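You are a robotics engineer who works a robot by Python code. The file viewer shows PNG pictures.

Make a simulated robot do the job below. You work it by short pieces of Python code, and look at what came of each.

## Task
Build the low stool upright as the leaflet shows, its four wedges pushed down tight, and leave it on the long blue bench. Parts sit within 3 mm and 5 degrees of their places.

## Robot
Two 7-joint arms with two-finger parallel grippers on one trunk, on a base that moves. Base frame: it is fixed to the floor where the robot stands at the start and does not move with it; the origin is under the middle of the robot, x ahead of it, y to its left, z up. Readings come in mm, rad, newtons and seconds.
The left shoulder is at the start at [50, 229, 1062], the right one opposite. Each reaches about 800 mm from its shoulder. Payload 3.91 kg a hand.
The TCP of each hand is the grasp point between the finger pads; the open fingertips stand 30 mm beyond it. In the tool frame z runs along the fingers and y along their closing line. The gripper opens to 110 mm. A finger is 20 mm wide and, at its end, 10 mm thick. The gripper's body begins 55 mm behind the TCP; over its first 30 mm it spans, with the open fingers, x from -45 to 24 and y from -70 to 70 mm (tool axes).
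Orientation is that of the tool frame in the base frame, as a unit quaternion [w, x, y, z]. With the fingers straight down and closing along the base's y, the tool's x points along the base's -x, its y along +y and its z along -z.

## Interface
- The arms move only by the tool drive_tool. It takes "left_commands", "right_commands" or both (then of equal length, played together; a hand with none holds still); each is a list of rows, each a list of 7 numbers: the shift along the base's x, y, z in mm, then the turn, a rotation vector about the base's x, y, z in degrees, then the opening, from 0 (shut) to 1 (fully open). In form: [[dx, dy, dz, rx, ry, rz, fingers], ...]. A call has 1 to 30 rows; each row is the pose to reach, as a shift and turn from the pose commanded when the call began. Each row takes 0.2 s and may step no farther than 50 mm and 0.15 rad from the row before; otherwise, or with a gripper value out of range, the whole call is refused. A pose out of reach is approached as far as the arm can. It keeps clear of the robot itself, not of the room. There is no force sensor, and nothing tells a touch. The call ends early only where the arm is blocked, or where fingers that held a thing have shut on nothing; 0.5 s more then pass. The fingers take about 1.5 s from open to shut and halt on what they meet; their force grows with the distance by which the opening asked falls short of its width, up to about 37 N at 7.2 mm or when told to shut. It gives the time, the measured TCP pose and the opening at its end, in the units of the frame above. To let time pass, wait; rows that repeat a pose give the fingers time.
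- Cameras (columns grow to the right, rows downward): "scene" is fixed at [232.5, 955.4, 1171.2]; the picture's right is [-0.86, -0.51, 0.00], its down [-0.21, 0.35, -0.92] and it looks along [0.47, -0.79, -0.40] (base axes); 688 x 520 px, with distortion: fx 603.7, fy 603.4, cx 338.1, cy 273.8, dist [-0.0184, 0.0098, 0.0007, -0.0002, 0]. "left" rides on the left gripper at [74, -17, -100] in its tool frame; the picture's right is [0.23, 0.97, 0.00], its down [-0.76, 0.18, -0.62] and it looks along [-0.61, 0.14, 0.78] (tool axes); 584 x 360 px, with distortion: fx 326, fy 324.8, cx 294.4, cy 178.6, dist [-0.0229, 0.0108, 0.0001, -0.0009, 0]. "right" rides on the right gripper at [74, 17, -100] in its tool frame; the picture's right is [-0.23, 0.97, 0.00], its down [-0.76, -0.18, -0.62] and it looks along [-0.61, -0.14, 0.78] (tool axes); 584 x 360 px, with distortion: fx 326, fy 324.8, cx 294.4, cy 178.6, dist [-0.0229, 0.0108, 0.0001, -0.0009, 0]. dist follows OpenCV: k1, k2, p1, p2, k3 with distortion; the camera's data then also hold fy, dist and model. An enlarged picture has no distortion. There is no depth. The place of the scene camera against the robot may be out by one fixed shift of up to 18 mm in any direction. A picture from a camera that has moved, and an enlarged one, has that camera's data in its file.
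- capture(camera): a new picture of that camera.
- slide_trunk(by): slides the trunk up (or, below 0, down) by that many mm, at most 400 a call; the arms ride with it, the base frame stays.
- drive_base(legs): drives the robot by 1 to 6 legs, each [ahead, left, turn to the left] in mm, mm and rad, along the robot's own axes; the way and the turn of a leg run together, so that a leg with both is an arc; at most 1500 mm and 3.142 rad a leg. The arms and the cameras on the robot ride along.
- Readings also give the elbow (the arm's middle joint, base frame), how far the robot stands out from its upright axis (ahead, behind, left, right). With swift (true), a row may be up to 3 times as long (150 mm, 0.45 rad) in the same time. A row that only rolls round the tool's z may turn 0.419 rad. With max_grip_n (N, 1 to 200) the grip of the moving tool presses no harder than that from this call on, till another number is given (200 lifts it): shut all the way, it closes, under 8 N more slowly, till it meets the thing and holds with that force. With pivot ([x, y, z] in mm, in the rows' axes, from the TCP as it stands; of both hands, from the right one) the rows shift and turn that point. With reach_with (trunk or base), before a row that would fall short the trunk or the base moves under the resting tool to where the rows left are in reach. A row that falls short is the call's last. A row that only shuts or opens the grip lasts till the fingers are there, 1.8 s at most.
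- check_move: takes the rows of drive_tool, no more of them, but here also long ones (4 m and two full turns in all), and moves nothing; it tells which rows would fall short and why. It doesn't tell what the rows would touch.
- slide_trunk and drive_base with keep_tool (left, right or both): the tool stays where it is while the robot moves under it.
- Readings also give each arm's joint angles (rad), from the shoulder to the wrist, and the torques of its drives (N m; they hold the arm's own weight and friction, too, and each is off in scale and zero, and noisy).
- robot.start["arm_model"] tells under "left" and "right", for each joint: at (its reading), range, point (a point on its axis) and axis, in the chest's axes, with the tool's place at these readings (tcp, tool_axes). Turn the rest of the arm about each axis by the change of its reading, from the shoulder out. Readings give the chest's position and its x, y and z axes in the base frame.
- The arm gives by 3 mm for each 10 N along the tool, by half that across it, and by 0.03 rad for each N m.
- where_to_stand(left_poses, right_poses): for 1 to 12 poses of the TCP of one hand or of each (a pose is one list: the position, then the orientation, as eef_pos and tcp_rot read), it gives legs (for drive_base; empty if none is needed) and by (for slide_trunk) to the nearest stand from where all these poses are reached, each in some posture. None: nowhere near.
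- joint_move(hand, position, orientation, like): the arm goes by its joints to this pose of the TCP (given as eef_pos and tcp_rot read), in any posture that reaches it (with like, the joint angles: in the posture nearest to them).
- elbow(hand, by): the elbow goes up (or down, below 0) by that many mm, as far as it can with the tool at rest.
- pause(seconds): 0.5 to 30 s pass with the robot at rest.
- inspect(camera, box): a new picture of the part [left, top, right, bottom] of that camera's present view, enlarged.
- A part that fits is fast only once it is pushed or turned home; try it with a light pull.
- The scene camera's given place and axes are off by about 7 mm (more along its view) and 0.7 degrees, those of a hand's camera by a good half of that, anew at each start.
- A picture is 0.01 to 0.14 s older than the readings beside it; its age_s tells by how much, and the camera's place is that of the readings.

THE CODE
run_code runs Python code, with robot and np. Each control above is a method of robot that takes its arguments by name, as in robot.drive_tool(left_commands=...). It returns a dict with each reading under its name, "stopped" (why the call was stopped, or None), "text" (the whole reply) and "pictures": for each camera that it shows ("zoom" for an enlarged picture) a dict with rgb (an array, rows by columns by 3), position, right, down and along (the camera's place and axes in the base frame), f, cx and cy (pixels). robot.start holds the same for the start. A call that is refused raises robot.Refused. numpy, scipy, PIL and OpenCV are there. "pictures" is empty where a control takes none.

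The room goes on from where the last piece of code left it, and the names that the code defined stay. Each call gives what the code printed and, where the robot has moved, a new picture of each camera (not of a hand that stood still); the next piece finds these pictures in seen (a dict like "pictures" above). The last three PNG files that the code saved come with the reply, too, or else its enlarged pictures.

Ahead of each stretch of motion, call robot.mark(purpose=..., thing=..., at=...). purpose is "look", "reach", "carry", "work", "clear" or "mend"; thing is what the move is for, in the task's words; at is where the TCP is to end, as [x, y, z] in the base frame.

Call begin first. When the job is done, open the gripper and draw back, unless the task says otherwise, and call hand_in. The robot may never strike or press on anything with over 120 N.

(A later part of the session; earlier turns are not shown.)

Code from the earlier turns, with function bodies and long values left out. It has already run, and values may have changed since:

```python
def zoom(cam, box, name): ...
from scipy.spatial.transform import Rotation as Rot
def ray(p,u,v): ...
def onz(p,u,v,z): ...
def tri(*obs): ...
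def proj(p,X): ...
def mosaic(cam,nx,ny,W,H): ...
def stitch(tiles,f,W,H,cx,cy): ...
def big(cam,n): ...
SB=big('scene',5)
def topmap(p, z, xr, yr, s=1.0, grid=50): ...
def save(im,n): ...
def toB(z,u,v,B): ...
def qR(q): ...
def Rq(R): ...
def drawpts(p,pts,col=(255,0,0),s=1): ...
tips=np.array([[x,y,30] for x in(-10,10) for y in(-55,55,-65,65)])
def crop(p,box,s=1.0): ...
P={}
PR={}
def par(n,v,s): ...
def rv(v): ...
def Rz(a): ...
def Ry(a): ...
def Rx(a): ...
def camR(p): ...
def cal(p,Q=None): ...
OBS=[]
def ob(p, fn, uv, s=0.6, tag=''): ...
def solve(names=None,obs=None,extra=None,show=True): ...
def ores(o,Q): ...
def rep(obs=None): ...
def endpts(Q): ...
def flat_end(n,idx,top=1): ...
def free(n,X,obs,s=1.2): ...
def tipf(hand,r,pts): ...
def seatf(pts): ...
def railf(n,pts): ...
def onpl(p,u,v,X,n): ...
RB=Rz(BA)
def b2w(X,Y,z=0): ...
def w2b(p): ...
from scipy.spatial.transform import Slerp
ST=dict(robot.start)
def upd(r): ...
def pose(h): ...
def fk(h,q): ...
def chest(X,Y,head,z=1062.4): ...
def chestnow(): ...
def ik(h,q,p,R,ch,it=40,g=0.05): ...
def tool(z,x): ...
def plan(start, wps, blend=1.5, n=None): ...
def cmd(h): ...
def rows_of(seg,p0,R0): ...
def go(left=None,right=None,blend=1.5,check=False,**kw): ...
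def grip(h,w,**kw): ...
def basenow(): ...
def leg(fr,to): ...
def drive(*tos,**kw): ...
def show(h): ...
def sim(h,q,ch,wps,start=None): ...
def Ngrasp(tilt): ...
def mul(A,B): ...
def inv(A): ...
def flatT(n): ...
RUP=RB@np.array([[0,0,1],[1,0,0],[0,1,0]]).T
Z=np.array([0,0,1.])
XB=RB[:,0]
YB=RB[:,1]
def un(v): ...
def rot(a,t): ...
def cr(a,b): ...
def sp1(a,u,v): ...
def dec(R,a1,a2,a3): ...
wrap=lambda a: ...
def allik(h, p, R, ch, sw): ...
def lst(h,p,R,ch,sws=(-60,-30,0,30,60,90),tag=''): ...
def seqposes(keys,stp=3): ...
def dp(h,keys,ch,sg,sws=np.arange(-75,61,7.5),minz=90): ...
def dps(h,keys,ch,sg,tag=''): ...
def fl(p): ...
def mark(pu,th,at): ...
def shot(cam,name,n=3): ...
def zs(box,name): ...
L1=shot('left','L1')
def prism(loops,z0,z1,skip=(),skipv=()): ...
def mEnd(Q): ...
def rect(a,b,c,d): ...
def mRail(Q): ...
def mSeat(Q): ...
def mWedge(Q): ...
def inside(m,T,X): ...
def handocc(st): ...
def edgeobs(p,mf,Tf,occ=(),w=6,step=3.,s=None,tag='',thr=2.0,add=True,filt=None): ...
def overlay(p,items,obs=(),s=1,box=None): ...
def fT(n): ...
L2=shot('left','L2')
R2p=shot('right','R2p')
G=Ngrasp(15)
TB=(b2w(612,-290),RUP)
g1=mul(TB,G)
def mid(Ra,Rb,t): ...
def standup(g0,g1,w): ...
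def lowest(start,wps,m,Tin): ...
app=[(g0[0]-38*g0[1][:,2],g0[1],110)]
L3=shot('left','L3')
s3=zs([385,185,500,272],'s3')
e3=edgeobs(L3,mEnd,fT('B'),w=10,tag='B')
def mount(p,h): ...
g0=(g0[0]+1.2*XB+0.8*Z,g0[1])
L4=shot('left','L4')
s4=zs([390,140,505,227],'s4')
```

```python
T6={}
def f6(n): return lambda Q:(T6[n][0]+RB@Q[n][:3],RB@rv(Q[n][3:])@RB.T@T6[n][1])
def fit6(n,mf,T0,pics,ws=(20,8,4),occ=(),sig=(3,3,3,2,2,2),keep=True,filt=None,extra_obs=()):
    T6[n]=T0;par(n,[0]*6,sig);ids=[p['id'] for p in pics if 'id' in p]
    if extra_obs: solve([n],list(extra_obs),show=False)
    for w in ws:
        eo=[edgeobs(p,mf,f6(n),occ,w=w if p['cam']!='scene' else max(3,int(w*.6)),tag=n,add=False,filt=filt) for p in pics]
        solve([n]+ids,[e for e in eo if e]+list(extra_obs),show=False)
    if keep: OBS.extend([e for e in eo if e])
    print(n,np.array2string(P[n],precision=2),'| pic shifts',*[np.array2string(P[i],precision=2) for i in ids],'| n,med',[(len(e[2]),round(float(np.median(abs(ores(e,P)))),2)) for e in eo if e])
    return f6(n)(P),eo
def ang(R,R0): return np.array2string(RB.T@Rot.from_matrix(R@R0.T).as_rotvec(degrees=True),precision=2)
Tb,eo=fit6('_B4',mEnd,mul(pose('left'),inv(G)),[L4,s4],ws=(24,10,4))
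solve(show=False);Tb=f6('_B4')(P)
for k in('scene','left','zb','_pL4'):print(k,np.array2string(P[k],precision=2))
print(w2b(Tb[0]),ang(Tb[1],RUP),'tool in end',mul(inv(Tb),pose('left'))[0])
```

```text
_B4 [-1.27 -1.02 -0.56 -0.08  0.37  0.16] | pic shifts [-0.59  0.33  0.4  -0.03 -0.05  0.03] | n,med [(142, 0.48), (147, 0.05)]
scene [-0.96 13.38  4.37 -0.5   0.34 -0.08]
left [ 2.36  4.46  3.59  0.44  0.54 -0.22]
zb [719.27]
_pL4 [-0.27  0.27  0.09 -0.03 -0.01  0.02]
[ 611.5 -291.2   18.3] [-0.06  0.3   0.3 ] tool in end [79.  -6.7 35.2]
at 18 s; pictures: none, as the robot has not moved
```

```python
def corr(h,Tnow,Twant):
    # commanded pose that takes the held part from Tnow to Twant
    return mul(mul(Twant,inv(Tnow)),cmd(h))
t=corr('left',Tb,(b2w(612,-290.5,-0.4),RUP))
go(left=[(*t,0,6)]);show('left')
mark('clear','first end of the stool',t[0]-42*t[1][:,2])
grip('left',110)
go(left=[(t[0]-42*t[1][:,2],t[1],110,12)]);show('left')
L5=shot('left','L5');s5=zs([390,140,505,227],'s5')
TBs,eo=fit6('_B5',mEnd,(b2w(612,-290.5,0),RUP),[L5,s5],ws=(16,8,4));print(w2b(TBs[0]),ang(TBs[1],RUP))
```

```text
left tcp_b [ 604.3 -255.6   78.9] w 103.8 q [ 0.58  0.6  -0.65  1.18  2.44 -1.06 -0.15] elbow_b [268.7 -11.3 133.3] chest z 1062.6
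   err [-0.2 -0.3 -0.8] [0.03 0.15 0.06]
left width 110.0
left tcp_b [ 592.6 -214.    79.2] w 110.0 q [ 0.54  0.67 -0.6   1.18  2.47 -1.14 -0.16] elbow_b [251.1   8.3 136. ] chest z 1062.6
   err [-1.2  0.7 -0.4] [-0.05  0.14  0.08]
_B5 [-0.14  0.5  -0.41 -0.15 -0.04 -0.07] | pic shifts [-0.69 -0.77 -0.1   0.06  0.03 -0.08] | n,med [(181, 0.26), (161, 0.07)]
[ 611.9 -290.    -0.4] [-0.15 -0.04 -0.07]
at 21 s; pictures: scene, left, 237_zoom.png, 238_zoom.png, 239_zoom.png
```

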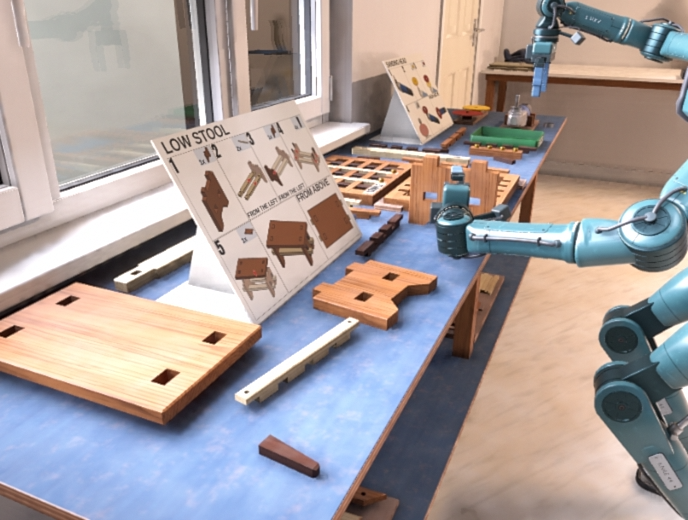

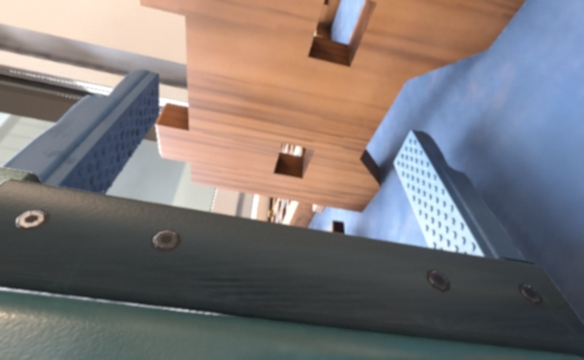

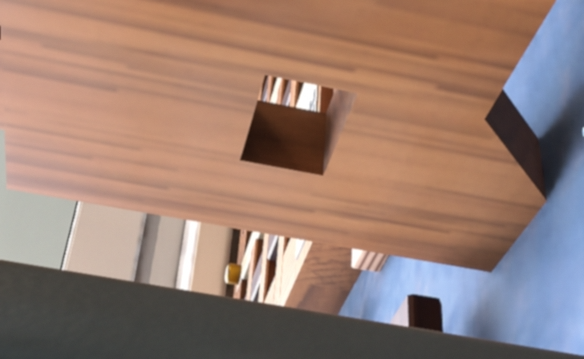

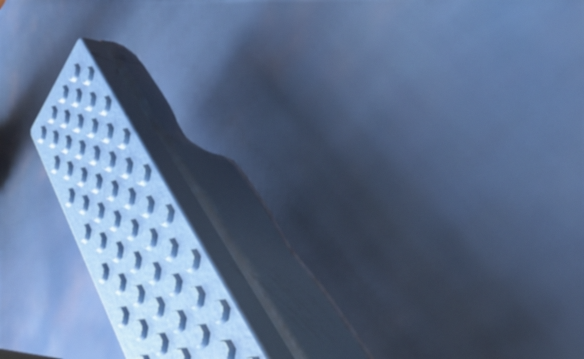

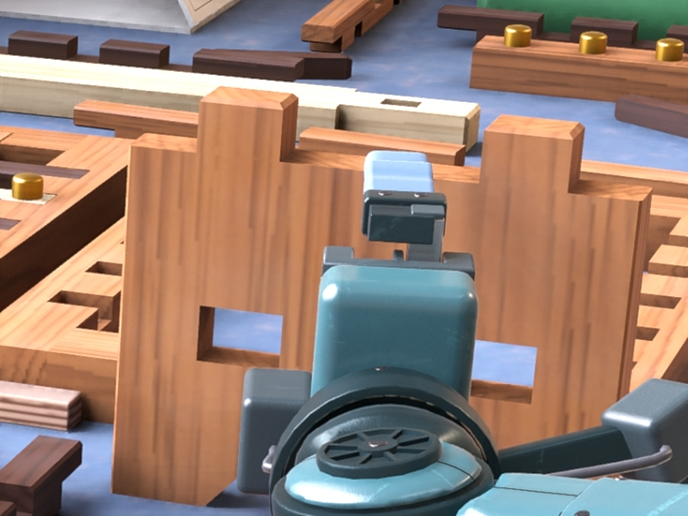

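```python
def tiny(): save(np.zeros((4,4,3),np.uint8),'t.png')
def onbench(Q):
    T=f6('_B5')(Q);return np.r_[(T[0][2]-Q['zb'][0])/.05,(T[1][:2,0])/.0005]
ob(R2p,lambda Q:Q['_w3'],[(650+262/2.5,220+121/2.5)],1.5,'w3');ob(R2p,lambda Q:Q['_w4'],[(650+119/2.5,220+99/2.5)],1.5,'w4')
solve(extra=onbench,show=False)
for k in('scene','left','right','zb','end'):print(k,np.array2string(P[k],precision=2))
def bmap(p,z,xr,yr,s=2,grid=50):
    c=dict(cal(p));c['position']=w2b(c['position'])
    for k in('right','down','along'):c[k]=RB.T@c[k]
    return topmap(c,z,xr,yr,s,grid)
save(bmap(R2p,20,(560,960),(-1050,-650),2),'a.png')
print('dustpan',[onz(cal(L2),450+u/1.6,v/1.6,5)[:2] for u,v in[(1222,400),(1030,600)]])
def Rtilt(d,t,camside=-1):
    # fingers lean by t deg towards the level direction d; camera behind (-1) or ahead (+1)
    d=un(d);return tool(d*np.sin(np.radians(t))-Z*np.cos(np.radians(t)),d*camside)
def gpose(tip,R): return np.array(tip)-30*R[:,2],R
TR2=fT('R2')(P);gR2=gpose(TR2[0]+TR2[1]@[-35,0,5.5],Rtilt(TR2[1][:,0],20))
Rins=Rtilt(-YB,20)
for stand in[(200,-1000,0),(200,-900,-15),(200,-800,-25),(200,-700,-35)]:
    ch=chest(*stand);cur=mul(ch,mul(inv(chestnow()),pose('left')))
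    print(np.linalg.norm(gR2[0]-190*gR2[1][:,2]-ch[0]-ch[1]@[50,229,0]))
    dps('left',[cur,(gR2[0]+200*Z-60*XB,gR2[1]),gR2],ch,-1,str(stand))
TR1=fT('R1')(P)
for tl,off in((48,-95),(40,-95)):
  gR1=gpose(TR1[0]+TR1[1]@[off,0,9.5],Rtilt(TR1[1][:,0],tl,1));print('wrist',w2b(gR1[0]-190*gR1[1][:,2]))
  for stand in[(220,-150,70,1010),(220,-150,55,1010)]:
    lst('right',*gR1,chest(*stand),(-30,0,30,60),str(stand))
```

```text
scene [-0.35 13.55  3.67 -0.5   0.3  -0.1 ]
left [ 1.98  4.23  3.35  0.43  0.6  -0.24]
right [-0.5   0.33  0.21 -0.2  -0.26  0.02]
zb [718.97]
end [ 89.82 130.02  19.8   54.08  29.86  25.97  34.88  64.96 149.3   29.81
  60.08  54.85  75.14]
dustpan [array([ 73.3, 299.3]), array([104. , 537.3])]
541.8622202649954
(200, -1000, 0) sg -1 m 0.71 -52 [ 0.4  0.5 -0.3  1.2  2.1 -1.3 -0. ] -> -15 [ 1.2  0.4 -1.3  1.1  1.  -1.2  0.7]
503.36904790246075
(200, -900, -15) sg -1 m 0.65 -52 [ 0.4  0.5 -0.3  1.2  2.1 -1.3 -0. ] -> -15 [ 1.1  0.6 -1.3  1.3  0.9 -1.3  1. ]
501.1118389998961
(200, -800, -25) sg -1 m 0.59 -52 [ 0.4  0.5 -0.3  1.2  2.1 -1.3 -0. ] -> -15 [ 1.1  0.6 -1.3  1.4  0.9 -1.4  1.2]
513.3319275286486
(200, -700, -35) sg -1 m 0.53 -52 [ 0.4  0.5 -0.3  1.2  2.1 -1.3 -0. ] -> -15 [ 1.1  0.6 -1.3  1.3  0.9 -1.4  1.3]
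wrist [1013.5 -187.9  156.7]
(220, -150, 70, 1010) [1017.4  -46.8   29.6] d 577
   sw -30 [-0.08  1.16  0.49  0.8   1.81 -1.29  1.81] m 0.72 [ 725. -272.  174.]
   sw -30 [-0.08  1.16  0.49  0.8  -1.33  1.29 -1.33] m 0.72 [ 725. -272.  174.]
   sw 0 [-0.3   1.34  0.21  0.8   2.33 -1.11  1.7 ] m 0.53 [ 737. -285.  223.]
   sw 0 [-0.3   1.34  0.21  0.8  -0.81  1.11 -1.44] m 0.77 [ 737. -285.  223.]
   sw 30 [-0.07  1.54 -0.5   0.8  -0.23  1.   -1.65] m 0.77 [ 749. -272.  272.]
   sw 60 [-0.92  1.75 -0.14  0.8  -2.76 -1.02  1.25] m 0.11 [ 758. -235.  307.]
   sw 60 [-0.92  1.75 -0.14  0.8   0.38  1.02 -1.89] m 0.24 [ 758. -235.  307.]
(220, -150, 55, 1010) [1017.4  -46.8   29.6] d 595
   sw -30 [ 0.83  1.01 -0.47  0.59  1.83 -1.24  1.78] m 0.56 [ 728. -275.  189.]
   sw -30 [ 0.83  1.01 -0.47  0.59 -1.32  1.24 -1.36] m 0.56 [ 728. -275.  189.]
   sw 0 [ 1.06  1.12 -1.17  0.59  2.36 -1.11  1.69] m 0.50 [ 736. -283.  223.]
   sw 0 [ 1.06  1.12 -1.17  0.59 -0.78  1.11 -1.45] m 0.56 [ 736. -283.  223.]
   sw 30 [ 1.4   1.12 -1.98  0.59 -0.21  1.04 -1.6 ] m 0.56 [ 743. -273.  257.]
wrist [1014.1 -165.9  178. ]
(220, -150, 70, 1010) [1017.5  -43.8   32.5] d 573
   sw -30 [-0.02  1.18  0.43  0.84  1.66 -1.32  1.92] m 0.68 [ 731. -265.  182.]
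   sw -30 [-0.02  1.18  0.43  0.84 -1.48  1.32 -1.22] m 0.68 [ 731. -265.  182.]
   sw 0 [-0.23  1.38  0.15  0.84  2.17 -1.12  1.84] m 0.69 [ 741. -279.  233.]
   sw 0 [-0.23  1.38  0.15  0.84 -0.97  1.12 -1.3 ] m 0.80 [ 741. -279.  233.]
   sw 30 [-0.94  1.6   0.39  0.84  2.74 -0.98  1.65] m 0.12 [ 751. -265.  285.]
   sw 30 [-0.94  1.6   0.39  0.84 -0.4   0.98 -1.49] m 0.21 [ 751. -265.  285.]
   sw 60 [-0.81  1.81 -0.22  0.84  0.23  0.97 -1.75] m 0.34 [ 758. -226.  323.]
(220, -150, 55, 1010) [1017.5  -43.8   32.5] d 594
   sw -30 [ 0.91  1.01 -0.54  0.61  1.68 -1.28  1.88] m 0.58 [ 731. -266.  198.]
   sw -30 [ 0.91  1.01 -0.54  0.61 -1.47  1.28 -1.26] m 0.58 [ 731. -266.  198.]
   sw 0 [ 1.16  1.1  -1.25  0.61  2.2  -1.13  1.82] m 0.58 [ 740. -275.  234.]
   sw 0 [ 1.16  1.1  -1.25  0.61 -0.95  1.13 -1.32] m 0.58 [ 740. -275.  234.]
   sw 30 [ 1.49  1.09 -2.06  0.61  2.76 -1.03  1.68] m 0.10 [ 745. -264.  269.]
   sw 30 [ 1.49  1.09 -2.06  0.61 -0.38  1.03 -1.46] m 0.51 [ 745. -264.  269.]
at 21 s; pictures: a.png
```

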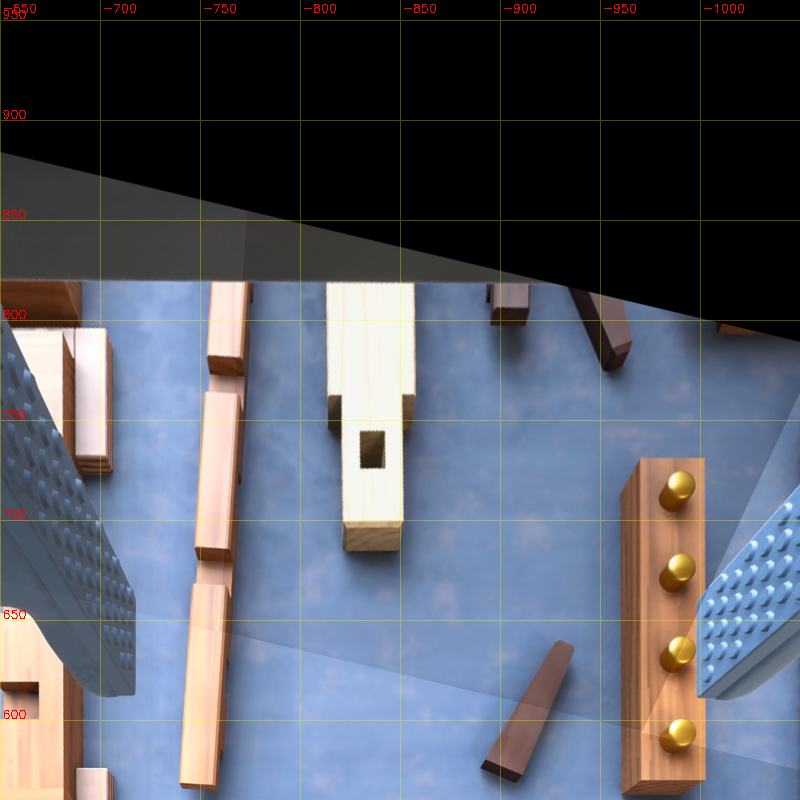

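```python
S2=(170,-820,-25);ch=chest(*S2)
def relto(ch,T): return mul(chestnow(),mul(inv(ch),T))
pre=relto(ch,(gR2[0]+205*Z-110*XB,gR2[1]));print(w2b(pre[0]))
p0,R0_=cmd('left')
w=[(p0+35*YB+110*Z,mid(R0_,pre[1],.25),110),(*pre,62)]
print(go(left=w,check=True))
mark('reach','first rail',gR2[0])
go(left=w);show('left')
assert w2b(ST['left_elbow'])[2]>230
drive(S2);show('left')
L6=shot('left','L6');save(overlay(L6,[(mRail(P),TR2)]),'a.png')
```

```text
[ 568.4 -186.3  238.9]
every row is in reach
left tcp_b [ 568.7 -188.1  239.5] w 62.4 q [ 1.51  0.76 -1.25  1.8   1.23 -1.81  1.4 ] elbow_b [347.9  21.6 335.8] chest z 1060.7
   err [ 0.3 -1.9  0.6] [ 0.27 -0.07  0.22]
base [ 171.9 -828.8  -24.8]
left tcp_b [ 724.8 -841.3  238.8] w 62.4 q [ 1.51  0.76 -1.25  1.8   1.24 -1.81  1.4 ] elbow_b [ 609.8 -559.4  335.5] chest z 1061.0
at 28 s; pictures: scene, right, left, a.png
```

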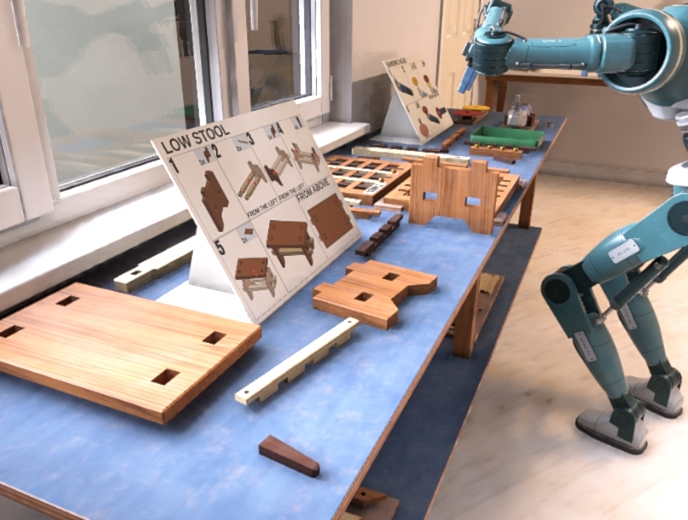

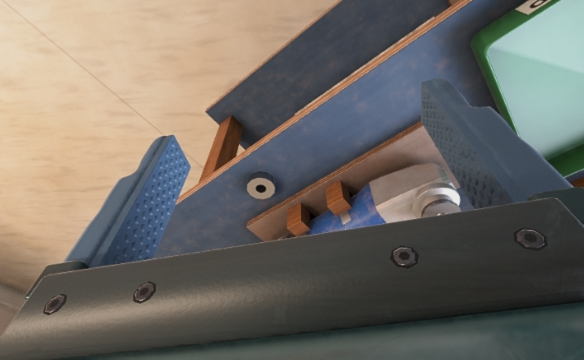

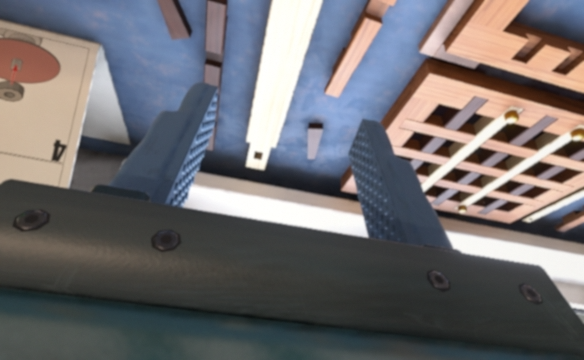

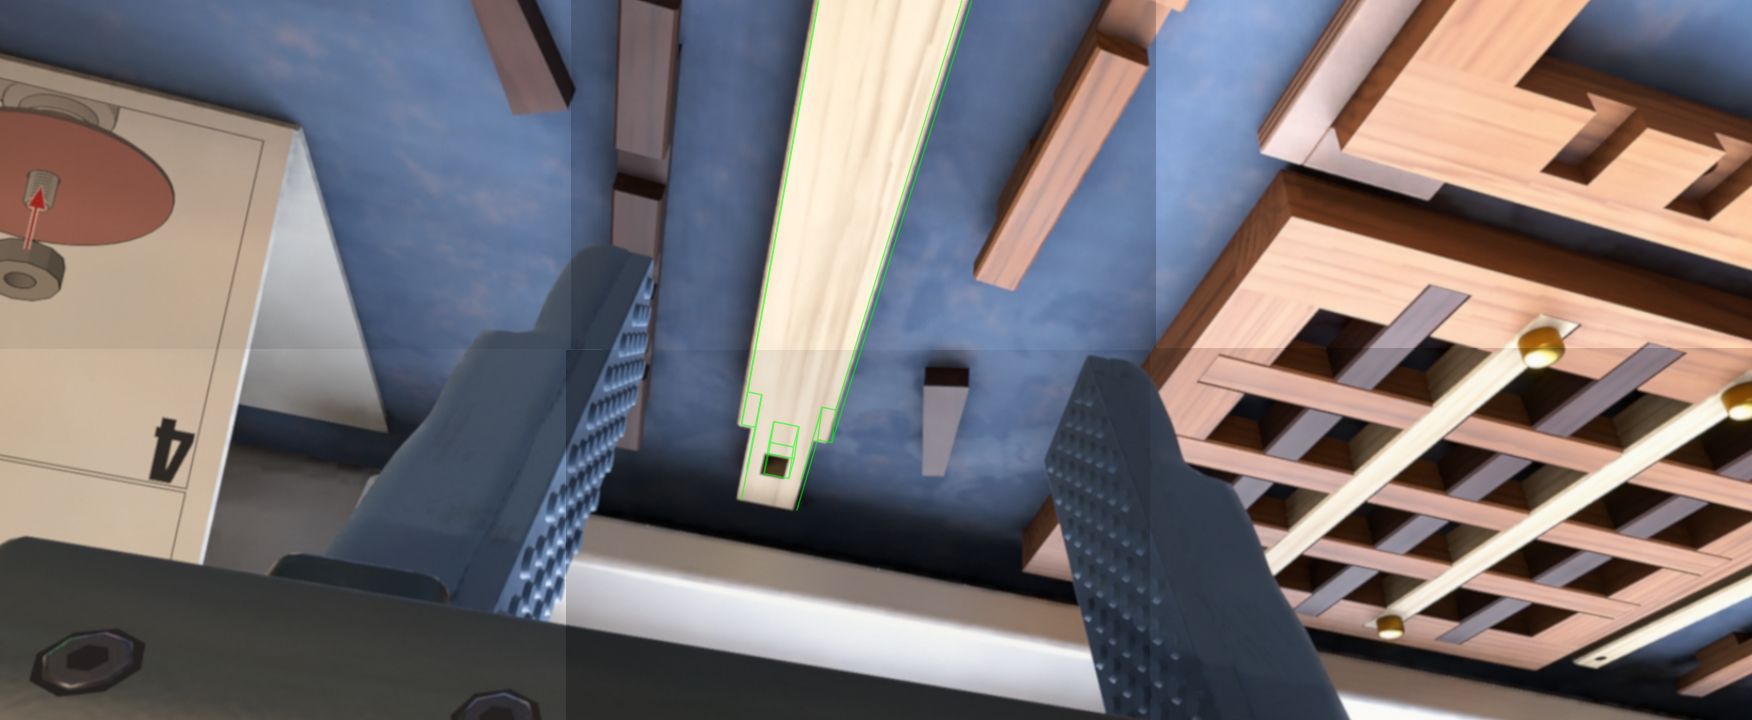

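```python
for w in(8,4):
    e6=edgeobs(L6,mRail,fT('R2'),w=w,tag='R2',add=False);solve(['R2','_pL6'],[o for o in OBS if o[4] in('R2','rail2')]+[e6],show=False)
OBS.append(e6);solve(extra=onbench,show=False)
for k in('R2','rail','_pL6','zb'):print(k,np.array2string(P[k],precision=2))
zb=P['zb'][0];c6=cal(L6)
print('W3',[w2b(onz(c6,u,v,zb+11)) for u,v in[(924,386),(969,387),(922,473),(946,474)]])
print('W4',[w2b(onz(c6,u,v,zb+11)) for u,v in[(513,114),(568,109)]])
o,d1=ray(c6,620,515);o,d2=ray(c6,1080,588);n=np.cross(d1,d2);cSB=cal(SB)
print('sill lower edge',w2b(onpl(cSB,0,2*782,o,n)),w2b(onpl(cSB,2*924,2*328,o,n)))
TR2=fT('R2')(P);gR2=gpose(TR2[0]+TR2[1]@[-25,0,6],Rtilt(TR2[1][:,0],20))
go(left=[(gR2[0]-60*gR2[1][:,2],gR2[1],62),(*gR2,62,15)]);show('left')
grip('left',0);assert 40<ST['left_grip_width']<46
inR2=mul(inv(pose('left')),TR2)
mark('carry','first rail',b2w(657,-110,90))
go(left=[(gR2[0]+70*Z,gR2[1],0,25),(gR2[0]+220*Z-100*XB,gR2[1],0)]);show('left');tiny()
```

```text
R2 [ 968.11 -734.34    6.85]
rail [184.35 119.7   21.91  15.11  20.2  138.5  156.31   6.33]
_pL6 [ 0.13 -0.09  0.02  0.02  0.05 -0.02]
zb [718.9]
W3 [array([ 957.2, -776.5,   11. ]), array([ 951.3, -756.8,   11. ]), array([1022.4, -758.7,   11. ]), array([1019. , -746.8,   11. ])]
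W4 [array([ 866.2, -952.6,   11. ]), array([ 858.4, -933.6,   11. ])]
sill lower edge [-118.3 1228.   683.8] [1042.9 -908.1   57.5]
left tcp_b [ 847.  -835.2   32.4] w 62.4 q [ 1.22  0.62 -1.39  1.2   1.01 -1.27  1.08] elbow_b [ 605.5 -595.7  256.3] chest z 1060.9
   err [-0.1  0.6 -1.8] [-0.08  0.04  0.23]
left width 43.3
left tcp_b [ 746.2 -833.7  254.9] w 43.3 q [ 1.55  0.76 -1.25  1.72  1.24 -1.8   1.31] elbow_b [ 609.2 -555.4  344.1] chest z 1062.1
   err [-1.   2.1  0.7] [ 0.17 -0.2   0.04]
at 34 s; pictures: scene, left
```

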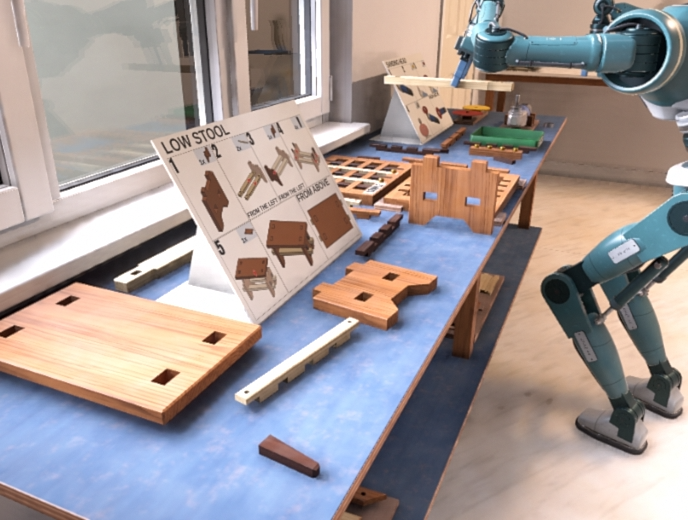

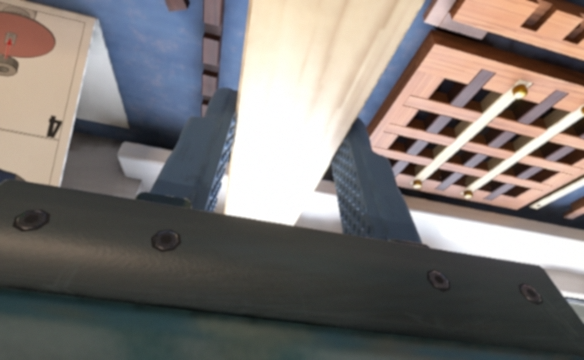

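```python
L7=shot('left','L7');s7=zs([378,35,522,144],'s7');s7b=zs([300,90,415,177],'s7b')
Tr,eo=fit6('_R7',mRail,mul(pose('left'),inR2),[L7,s7],ws=(16,8,4),sig=(1.5,1.5,1.5,1,1,1),keep=False);inR2=mul(inv(pose('left')),Tr)
print(inR2[0],ang(Tr[1],RB))
c7=crop(L7,[300,380,620,620],3);save(c7['rgb'],'a.png');save(s7b['rgb'],'b.png')
```

```text
_R7 [ 0.61  0.33 -1.96  0.53  0.17 -0.15] | pic shifts [-0.34  2.41 -0.72 -0.06 -0.05  0.01] | n,med [(10, 0.35), (162, 0.24)]
[-22.1   0.1  44.6] [ 0.88 -0.08  0.4 ]
at 34 s; pictures: a.png, b.png
```

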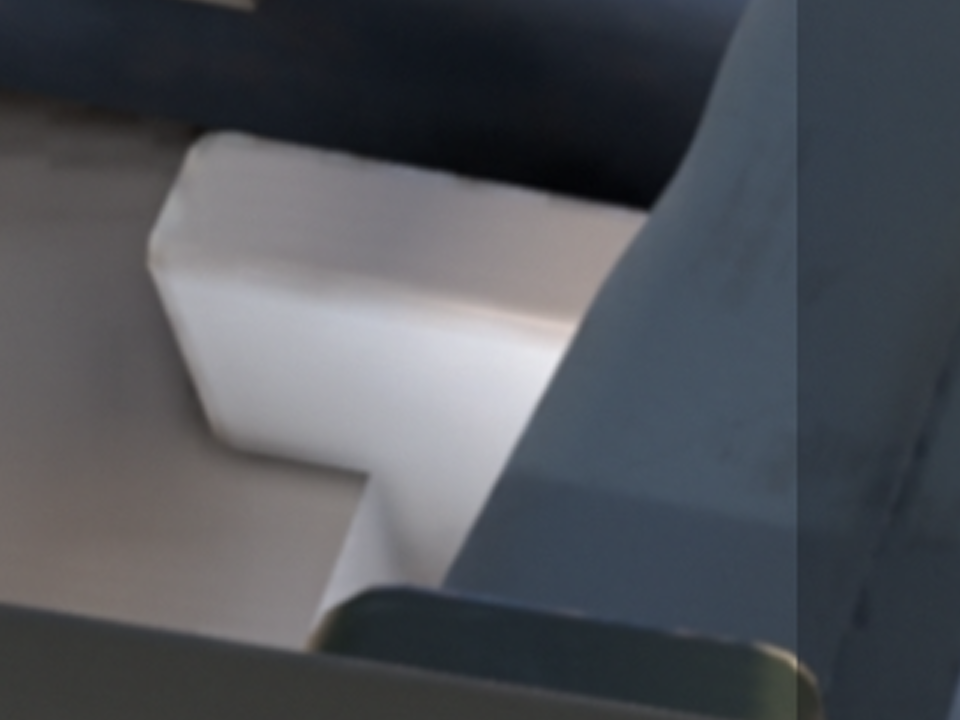

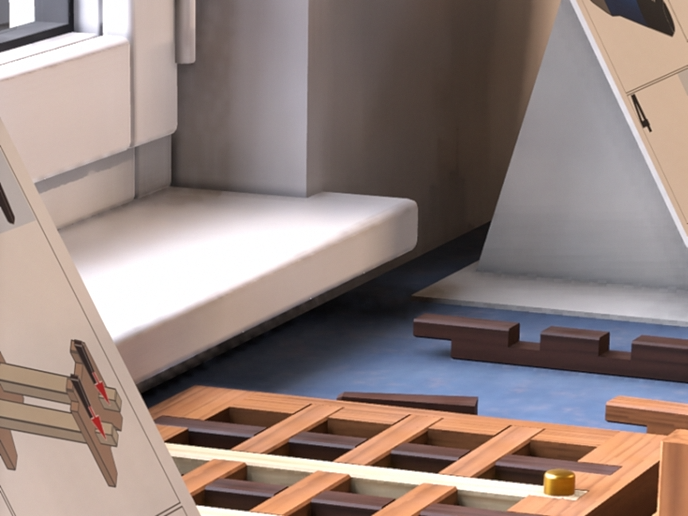

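```python
P['_pL7'][:]=0
a,b=cal(c7),cal(s7b)
for q1,q2 in[((205,131),(417,248)),((146,262),(418,200)),((372,473),(307,196))]:
    X,e=tri((a,*q1),(b,*q2));print(w2b(X),e)
X=tri((a,146,262),(b,418,200))[0];print('sill top left',w2b(onz(cSB,0,2*715,X[2])));X=tri((a,205,131),(b,417,248))[0];print('sill bottom left',w2b(onz(cSB,0,2*778,X[2])),w2b(onz(c6,620,515,X[2])),w2b(onz(c6,1080,588,X[2])))
save(overlay(s7,[(mRail(P),Tr)],eo[1:],2.5,[0,140,688,320]),'a.png')
save(overlay(L7,[(mRail(P),Tr)],eo[:1]),'b.png')
```

```text
[ 1090.1 -1032.1    32. ] [1.2, 1.2]
[ 1090.  -1031.9    59.5] [1.0, 1.0]
[ 1148.  -1004.9    60.9] [0.1, 0.1]
sill top left [1105.8  403.3   59.5]
sill bottom left [1088.6  424.3   32. ] [1085.  -906.8   32. ] [1069.7 -651.4   32. ]
at 34 s; pictures: a.png, b.png
```

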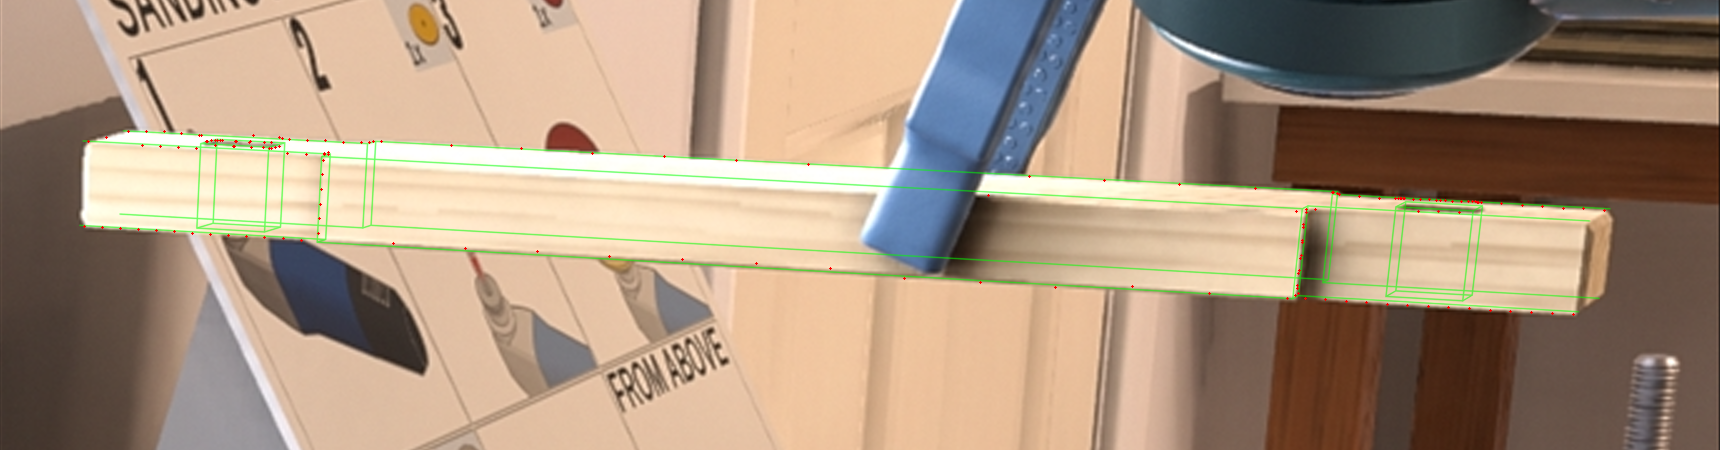

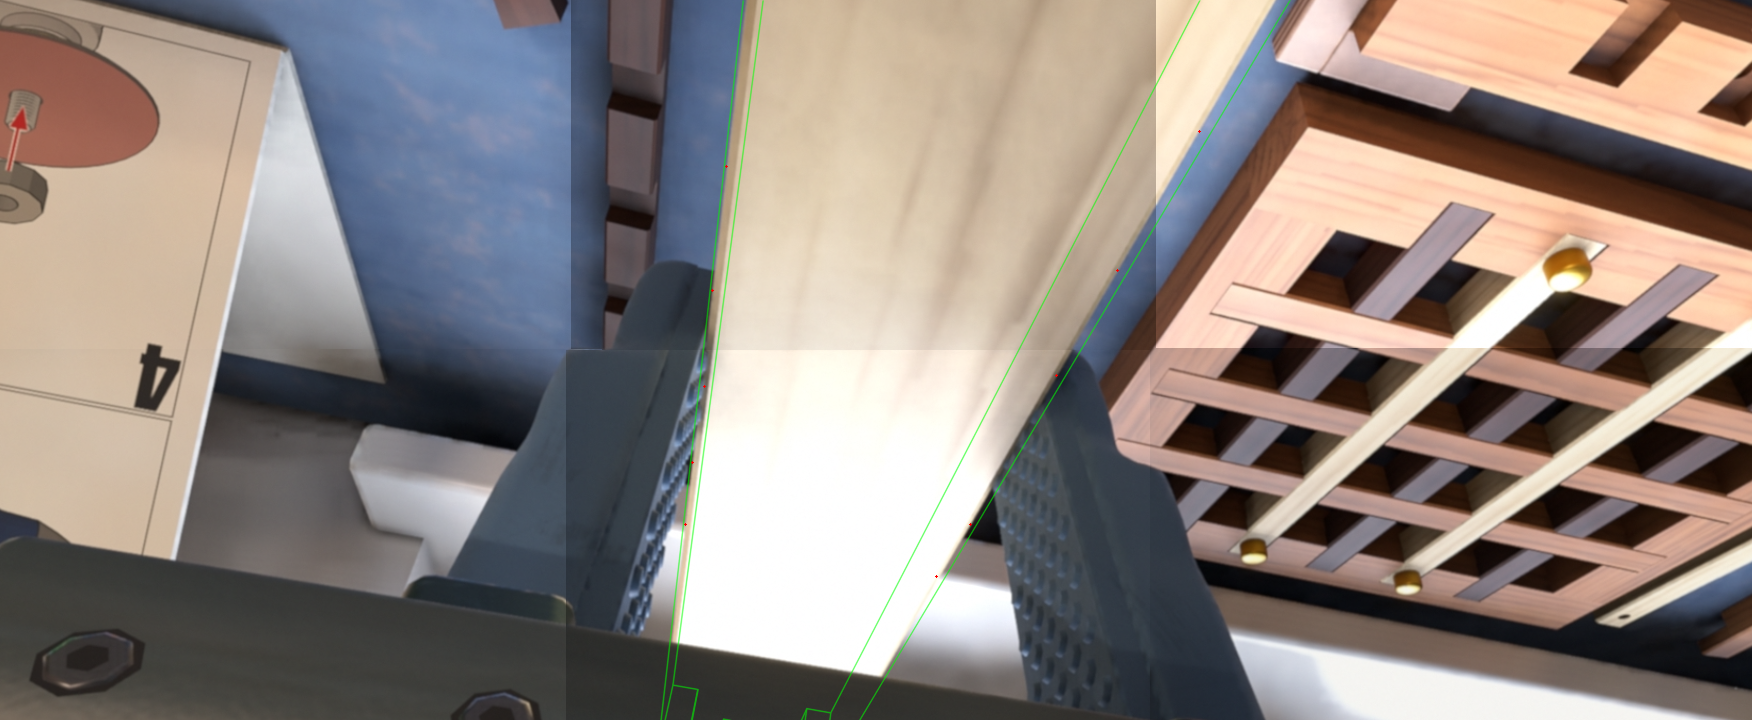

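```python
S3=(220,-170,65);ch=chest(*S3)
TR1=fT('R1')(P);gR1=gpose(TR1[0]+TR1[1]@[-92,0,10],Rtilt(TR1[1][:,0],48,1))
preR=relto(ch,gpose(b2w(930,-235,260),gR1[1]))
tuck=mul(chestnow(),(np.array([500,230,-85.]),Rtilt([0,-1,0],20)))
wl=[(*tuck,0)];wr=[(*preR,62)]
print(w2b(preR[0]),w2b(tuck[0]))
t=go(left=wl,right=wr,check=True);print(t)
b0=np.array(basenow());way=[(b0[0]+(S3[0]-b0[0])*f-70*np.sin(np.pi*f),b0[1]+(S3[1]-b0[1])*f,b0[2]+(S3[2]-b0[2])*f) for f in(.25,.5,.75,1)]
for s in way:
    T=mul(chest(*s),inv(chestnow()));Tr=mul(mul(T,tuck),inR2)
    print(np.array(s),'R',w2b(mul(T,preR)[0]),'rail',w2b(Tr[0]+184*Tr[1][:,0]),w2b(Tr[0]-184*Tr[1][:,0]))
print([np.round(leg(a,b),2) for a,b in zip([b0]+way,way)])
```

```text
[   84.8 -1537.    279.8] [ 719.4 -827.7  258.2]
every row is in reach
[ 134.4 -663.8   -2.3] R [  327.4 -1352.    280.1] rail [ 633.7 -674.1  223.8] [ 650.1 -306.5  224.5]
[ 125.9 -499.2   20.1] R [  567.  -1061.6   280.1] rail [ 591.3 -318.1  223.8] [466.2  28.  224.5]
[ 158.5 -334.6   42.6] R [ 780.8 -686.1  280.1] rail [519.5  10.4 223.8] [271.8 282.5 224.5]
[ 220. -170.   65.] R [ 929.4 -257.3  280.1] rail [422.  286.7 223.8] [ 89.2 443.7 224.5]
[array([-75.4, 152.2,   0.4]), array([ 17.2, 165. ,   0.4]), array([114.1, 124.5,   0.4]), array([170.2,  47.9,   0.4])]
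at 34 s; pictures: scene
```

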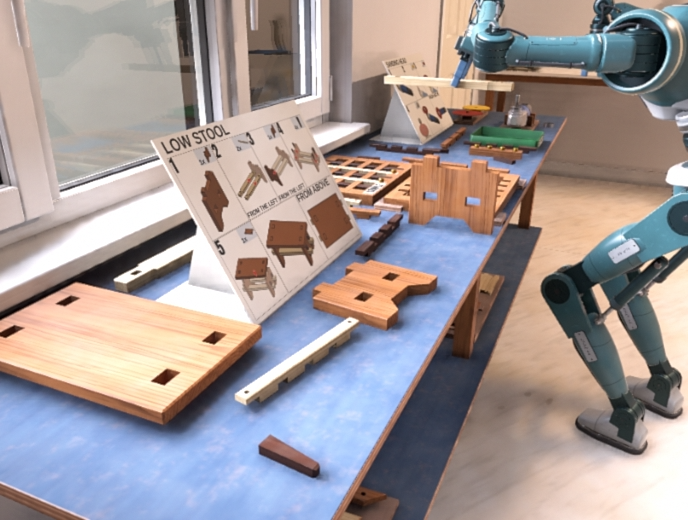

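```python
mark('reach','second rail',gR1[0])
go(left=wl,right=wr)
drive(*way);show('left');show('right')
R8=shot('right','R8');save(overlay(R8,[(mRail(P),TR1)]),'a.png')
```

```text
base [ 211.1 -172.8   65.1]
left tcp_b [212.8 379.7 257.5] w 43.3 q [ 1.44  0.85 -1.08  1.55  1.75 -1.73 -0.83] elbow_b [-88.5 262.6 324.7] chest z 1064.8
right tcp_b [ 918.  -258.5  279. ] w 62.0 q [ 1.5   2.13 -1.36  1.3  -0.79  1.43 -1.23] elbow_b [ 626.9 -474.4  359.6] chest z 1064.8
at 46 s; pictures: scene, right, left, a.png
```

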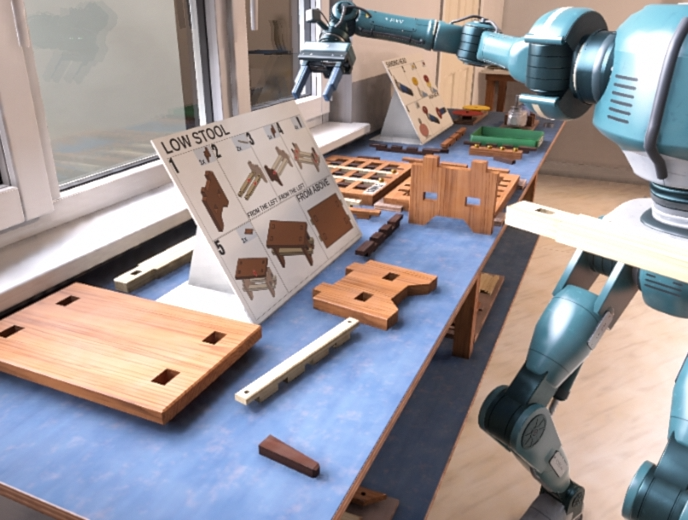

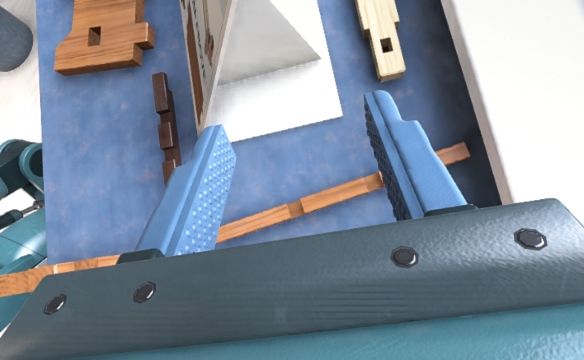

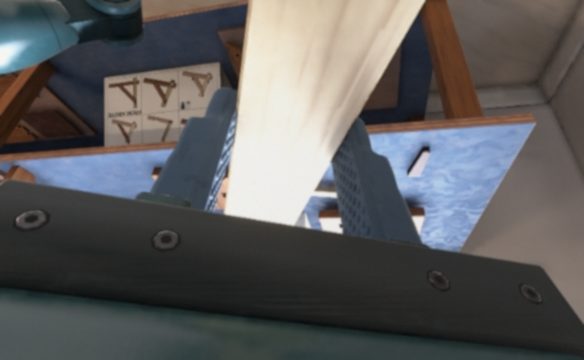

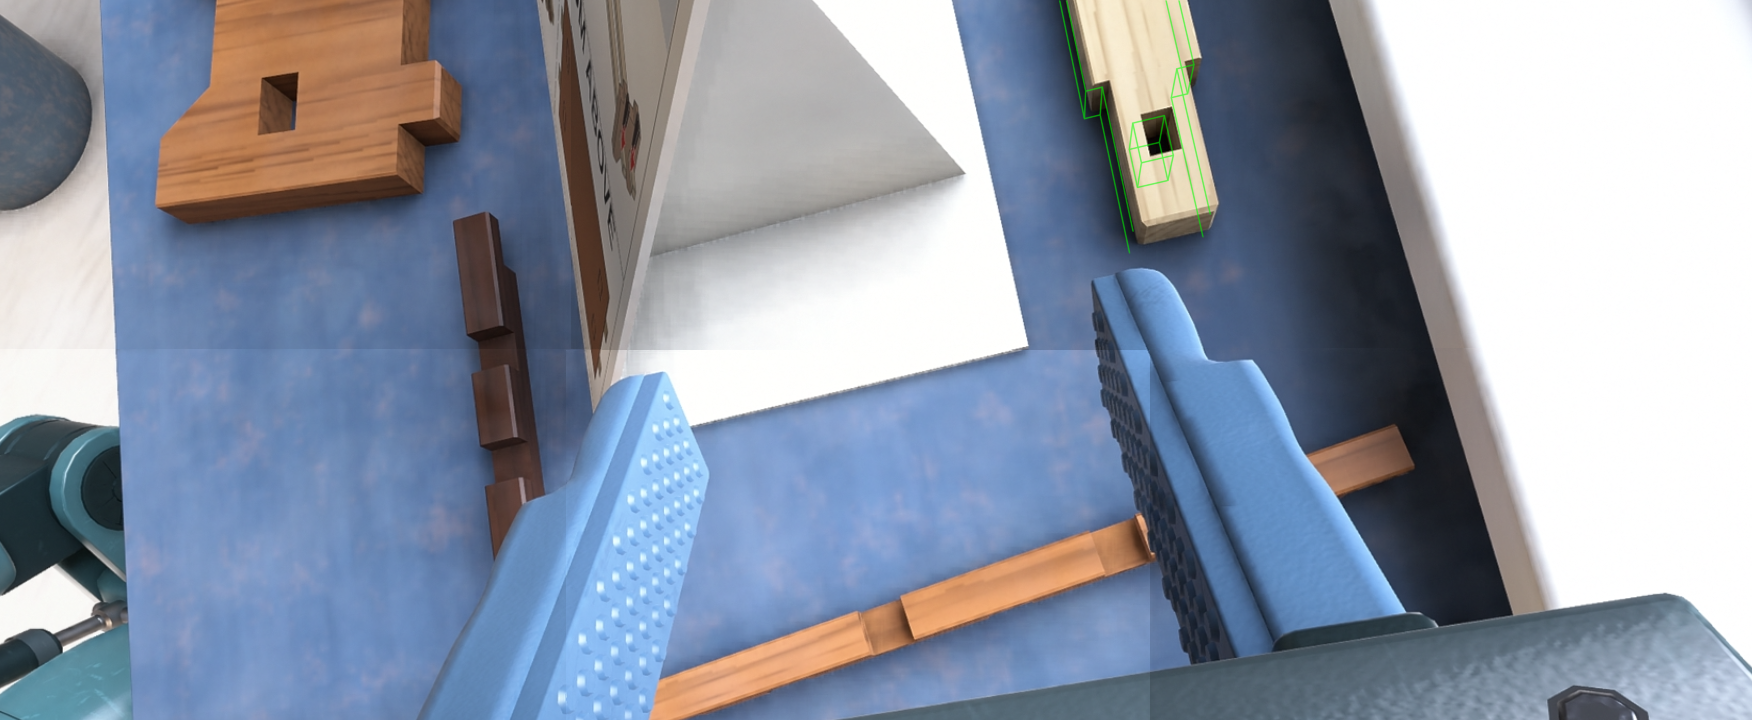

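```python
def mRail(Q):
    L,s,W,w,T,a,b,c=Q['rail'];k=Q['cham'][0]
    m=prism([np.array([[L,-w],[L,w],[s,w],[s,W],[-s,W],[-s,w],[-L,w],[-L,-w],[-s,-w],[-s,-W],[s,-W],[s,-w]]),rect(a,b,-c,c),rect(-b,-a,-c,c)],0,T,skip=(0,6,3,9),skipv=(0,1,6,7))
    V=[];n=len(m['V'])
    for sg in(1,-1):
        for y,z in((W,T-k),(W-k,T),(W,k),(W-k,0)):
            for x0,x1 in((-s,-s/3),(-s/3,s/3),(s/3,s)): V+=[[x0,sg*y,z],[x1,sg*y,z]]
    m['E']=m['E']+[(n+i,n+i+1) for i in range(0,len(V),2)];m['V']=np.vstack([m['V'],V]);return m
par('cham',1.0,.1)
def fitflat(n,mf,p,ws=(14,7,4),others=()):
    for w in ws:
        es=[edgeobs(p,m_,fT(k),w=w,tag=k,add=False) for k,m_ in [(n,mf)]+list(others)];es=[e for e in es if e]
        solve([n,p['id']],[o for o in OBS if o[4] in(n,'rail'+n[-1])]+es,show=False)
    OBS.extend(es);return es
es=fitflat('R1',mRail,R8,others=[('A',mEnd)]);solve(extra=onbench,show=False)
for k in('R1','rail','right','_pR8','zb'):print(k,np.array2string(P[k],precision=2))
rep(es)
TR1=fT('R1')(P);gR1=gpose(TR1[0]+TR1[1]@[-92,0,10.5],Rtilt(TR1[1][:,0],48,1));print(w2b(gR1[0]))
c8=cal(R8);print('sill',w2b(onz(c8,1330,0,zb+32)),w2b(onz(c8,1513,612,zb+32)),'leaflet plate',w2b(onz(c8,1028,346,zb+2)))
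wr=[(gR1[0]-200*gR1[1][:,2]+20*Z,gR1[1],62),(*gR1,62,20)]
print(go(right=wr,check=True))
print(go(right=[(w[0]+50*Z,)+w[1:] for w in wr]+[(gR1[0]+340*Z,gR1[1],62)],check=True))
zq=zoom('left',[285,190,382,250],'a.png')
save(overlay(R8,[(mRail(P),TR1)],es[:1],3,[1000,0,1300,280]),'b.png')
```

```text
R1 [1009.2   180.74   95.24]
rail [184.49 119.66  21.92  15.07  19.97 138.05 156.33   6.32]
right [-0.25 -0.    0.87 -0.34 -0.27  0.03]
_pR8 [ 0.25  0.23  0.41 -0.13  0.07 -0.08]
zb [719.29]
R1 right rms mrad 0.86 max 3.69
A right rms mrad 0.36 max 3.68
[1020.9  -44.5   30.6]
sill [1090.2  -48.7   31.6] [1091.1 -289.    31.6] leaflet plate [ 951.6 -146.3    1.6]
every row is in reach
every row is in reach
at 46 s; pictures: scene, a.png, b.png
```

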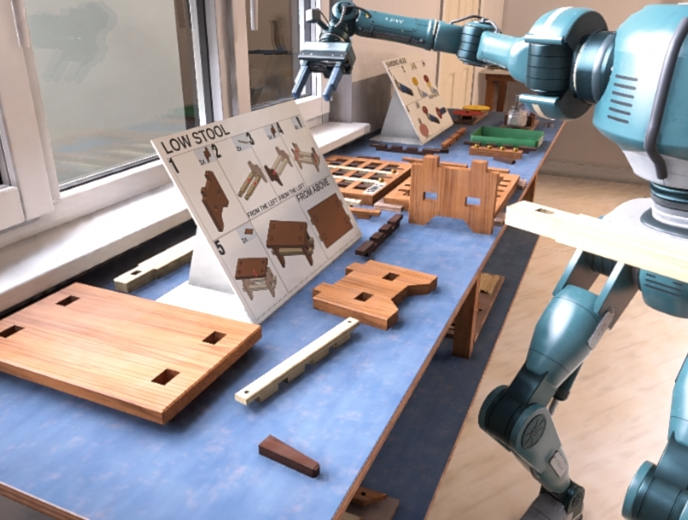

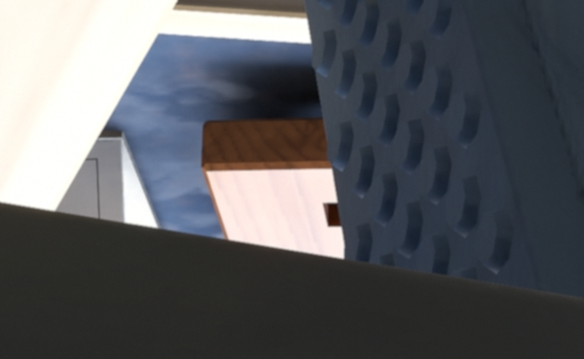

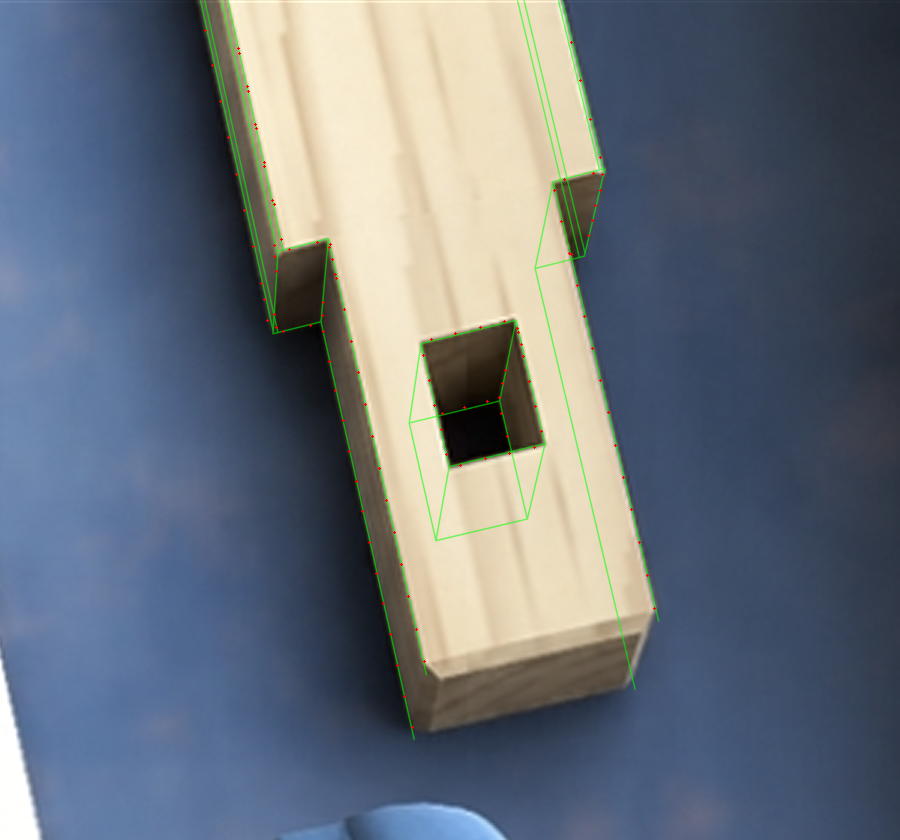

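```python
def segd(p,a,b):
    t=np.clip((p-a)@(b-a)/((b-a)@(b-a)),0,1);return np.linalg.norm(p-a-t[:,None]*(b-a),axis=1)
LEAFP=np.array([(1-u)*((1-v)*np.array([760,-148,3])+v*np.array([909,-151,263]))+u*((1-v)*np.array([767,254,3])+v*np.array([920,252,262])) for u in np.linspace(0,1,21) for v in np.linspace(0,1,21)])
BP=np.array([[x,y,149 if 34<abs(x-612)<66 else 130] for x in np.linspace(522,702,37) for y in(-290,-270)])
def clear(h):
    t,R,pts,_=fk(h,ST[h+'_joint angles']);c=chestnow();pts=np.array([w2b(c[1]@p+c[0]) for p in pts])
    print('clear: leaflet fore %.0f upper %.0f | end fore %.0f upper %.0f'%tuple(segd(O,pts[a],pts[b]).min() for O in(LEAFP,BP) for a,b in((3,5),(1,3))),'wrist',pts[5])
go(right=[(gR1[0]-210*gR1[1][:,2]+25*Z-10*XB,gR1[1],62),(gR1[0]-70*gR1[1][:,2],gR1[1],62,30)]);show('right');clear('right')
R9=shot('right','R9');es=fitflat('R1',mRail,R9);rep(es);print(P['_pR9'])
save(overlay(R9,[(mRail(P),fT('R1')(P))],es,0.7),'a.png')
```

```text
right tcp_b [1020.6  -97.3   76.7] w 62.0 q [ 1.25  1.39 -1.94  0.6  -0.08  1.11 -1.73] elbow_b [ 742.2 -287.8  317.5] chest z 1064.8
   err [ 0.6 -0.8 -0.7] [ 0.01 -0.03 -0.2 ]
clear: leaflet fore 106 upper 218 | end fore 180 upper 173 wrist [1018.2 -237.5  204.6]
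R1 right rms mrad 1.30 max 3.52
[-0.4 -0.4  1.1 -0.1  0.2 -0.2]
at 49 s; pictures: scene, right, a.png
```

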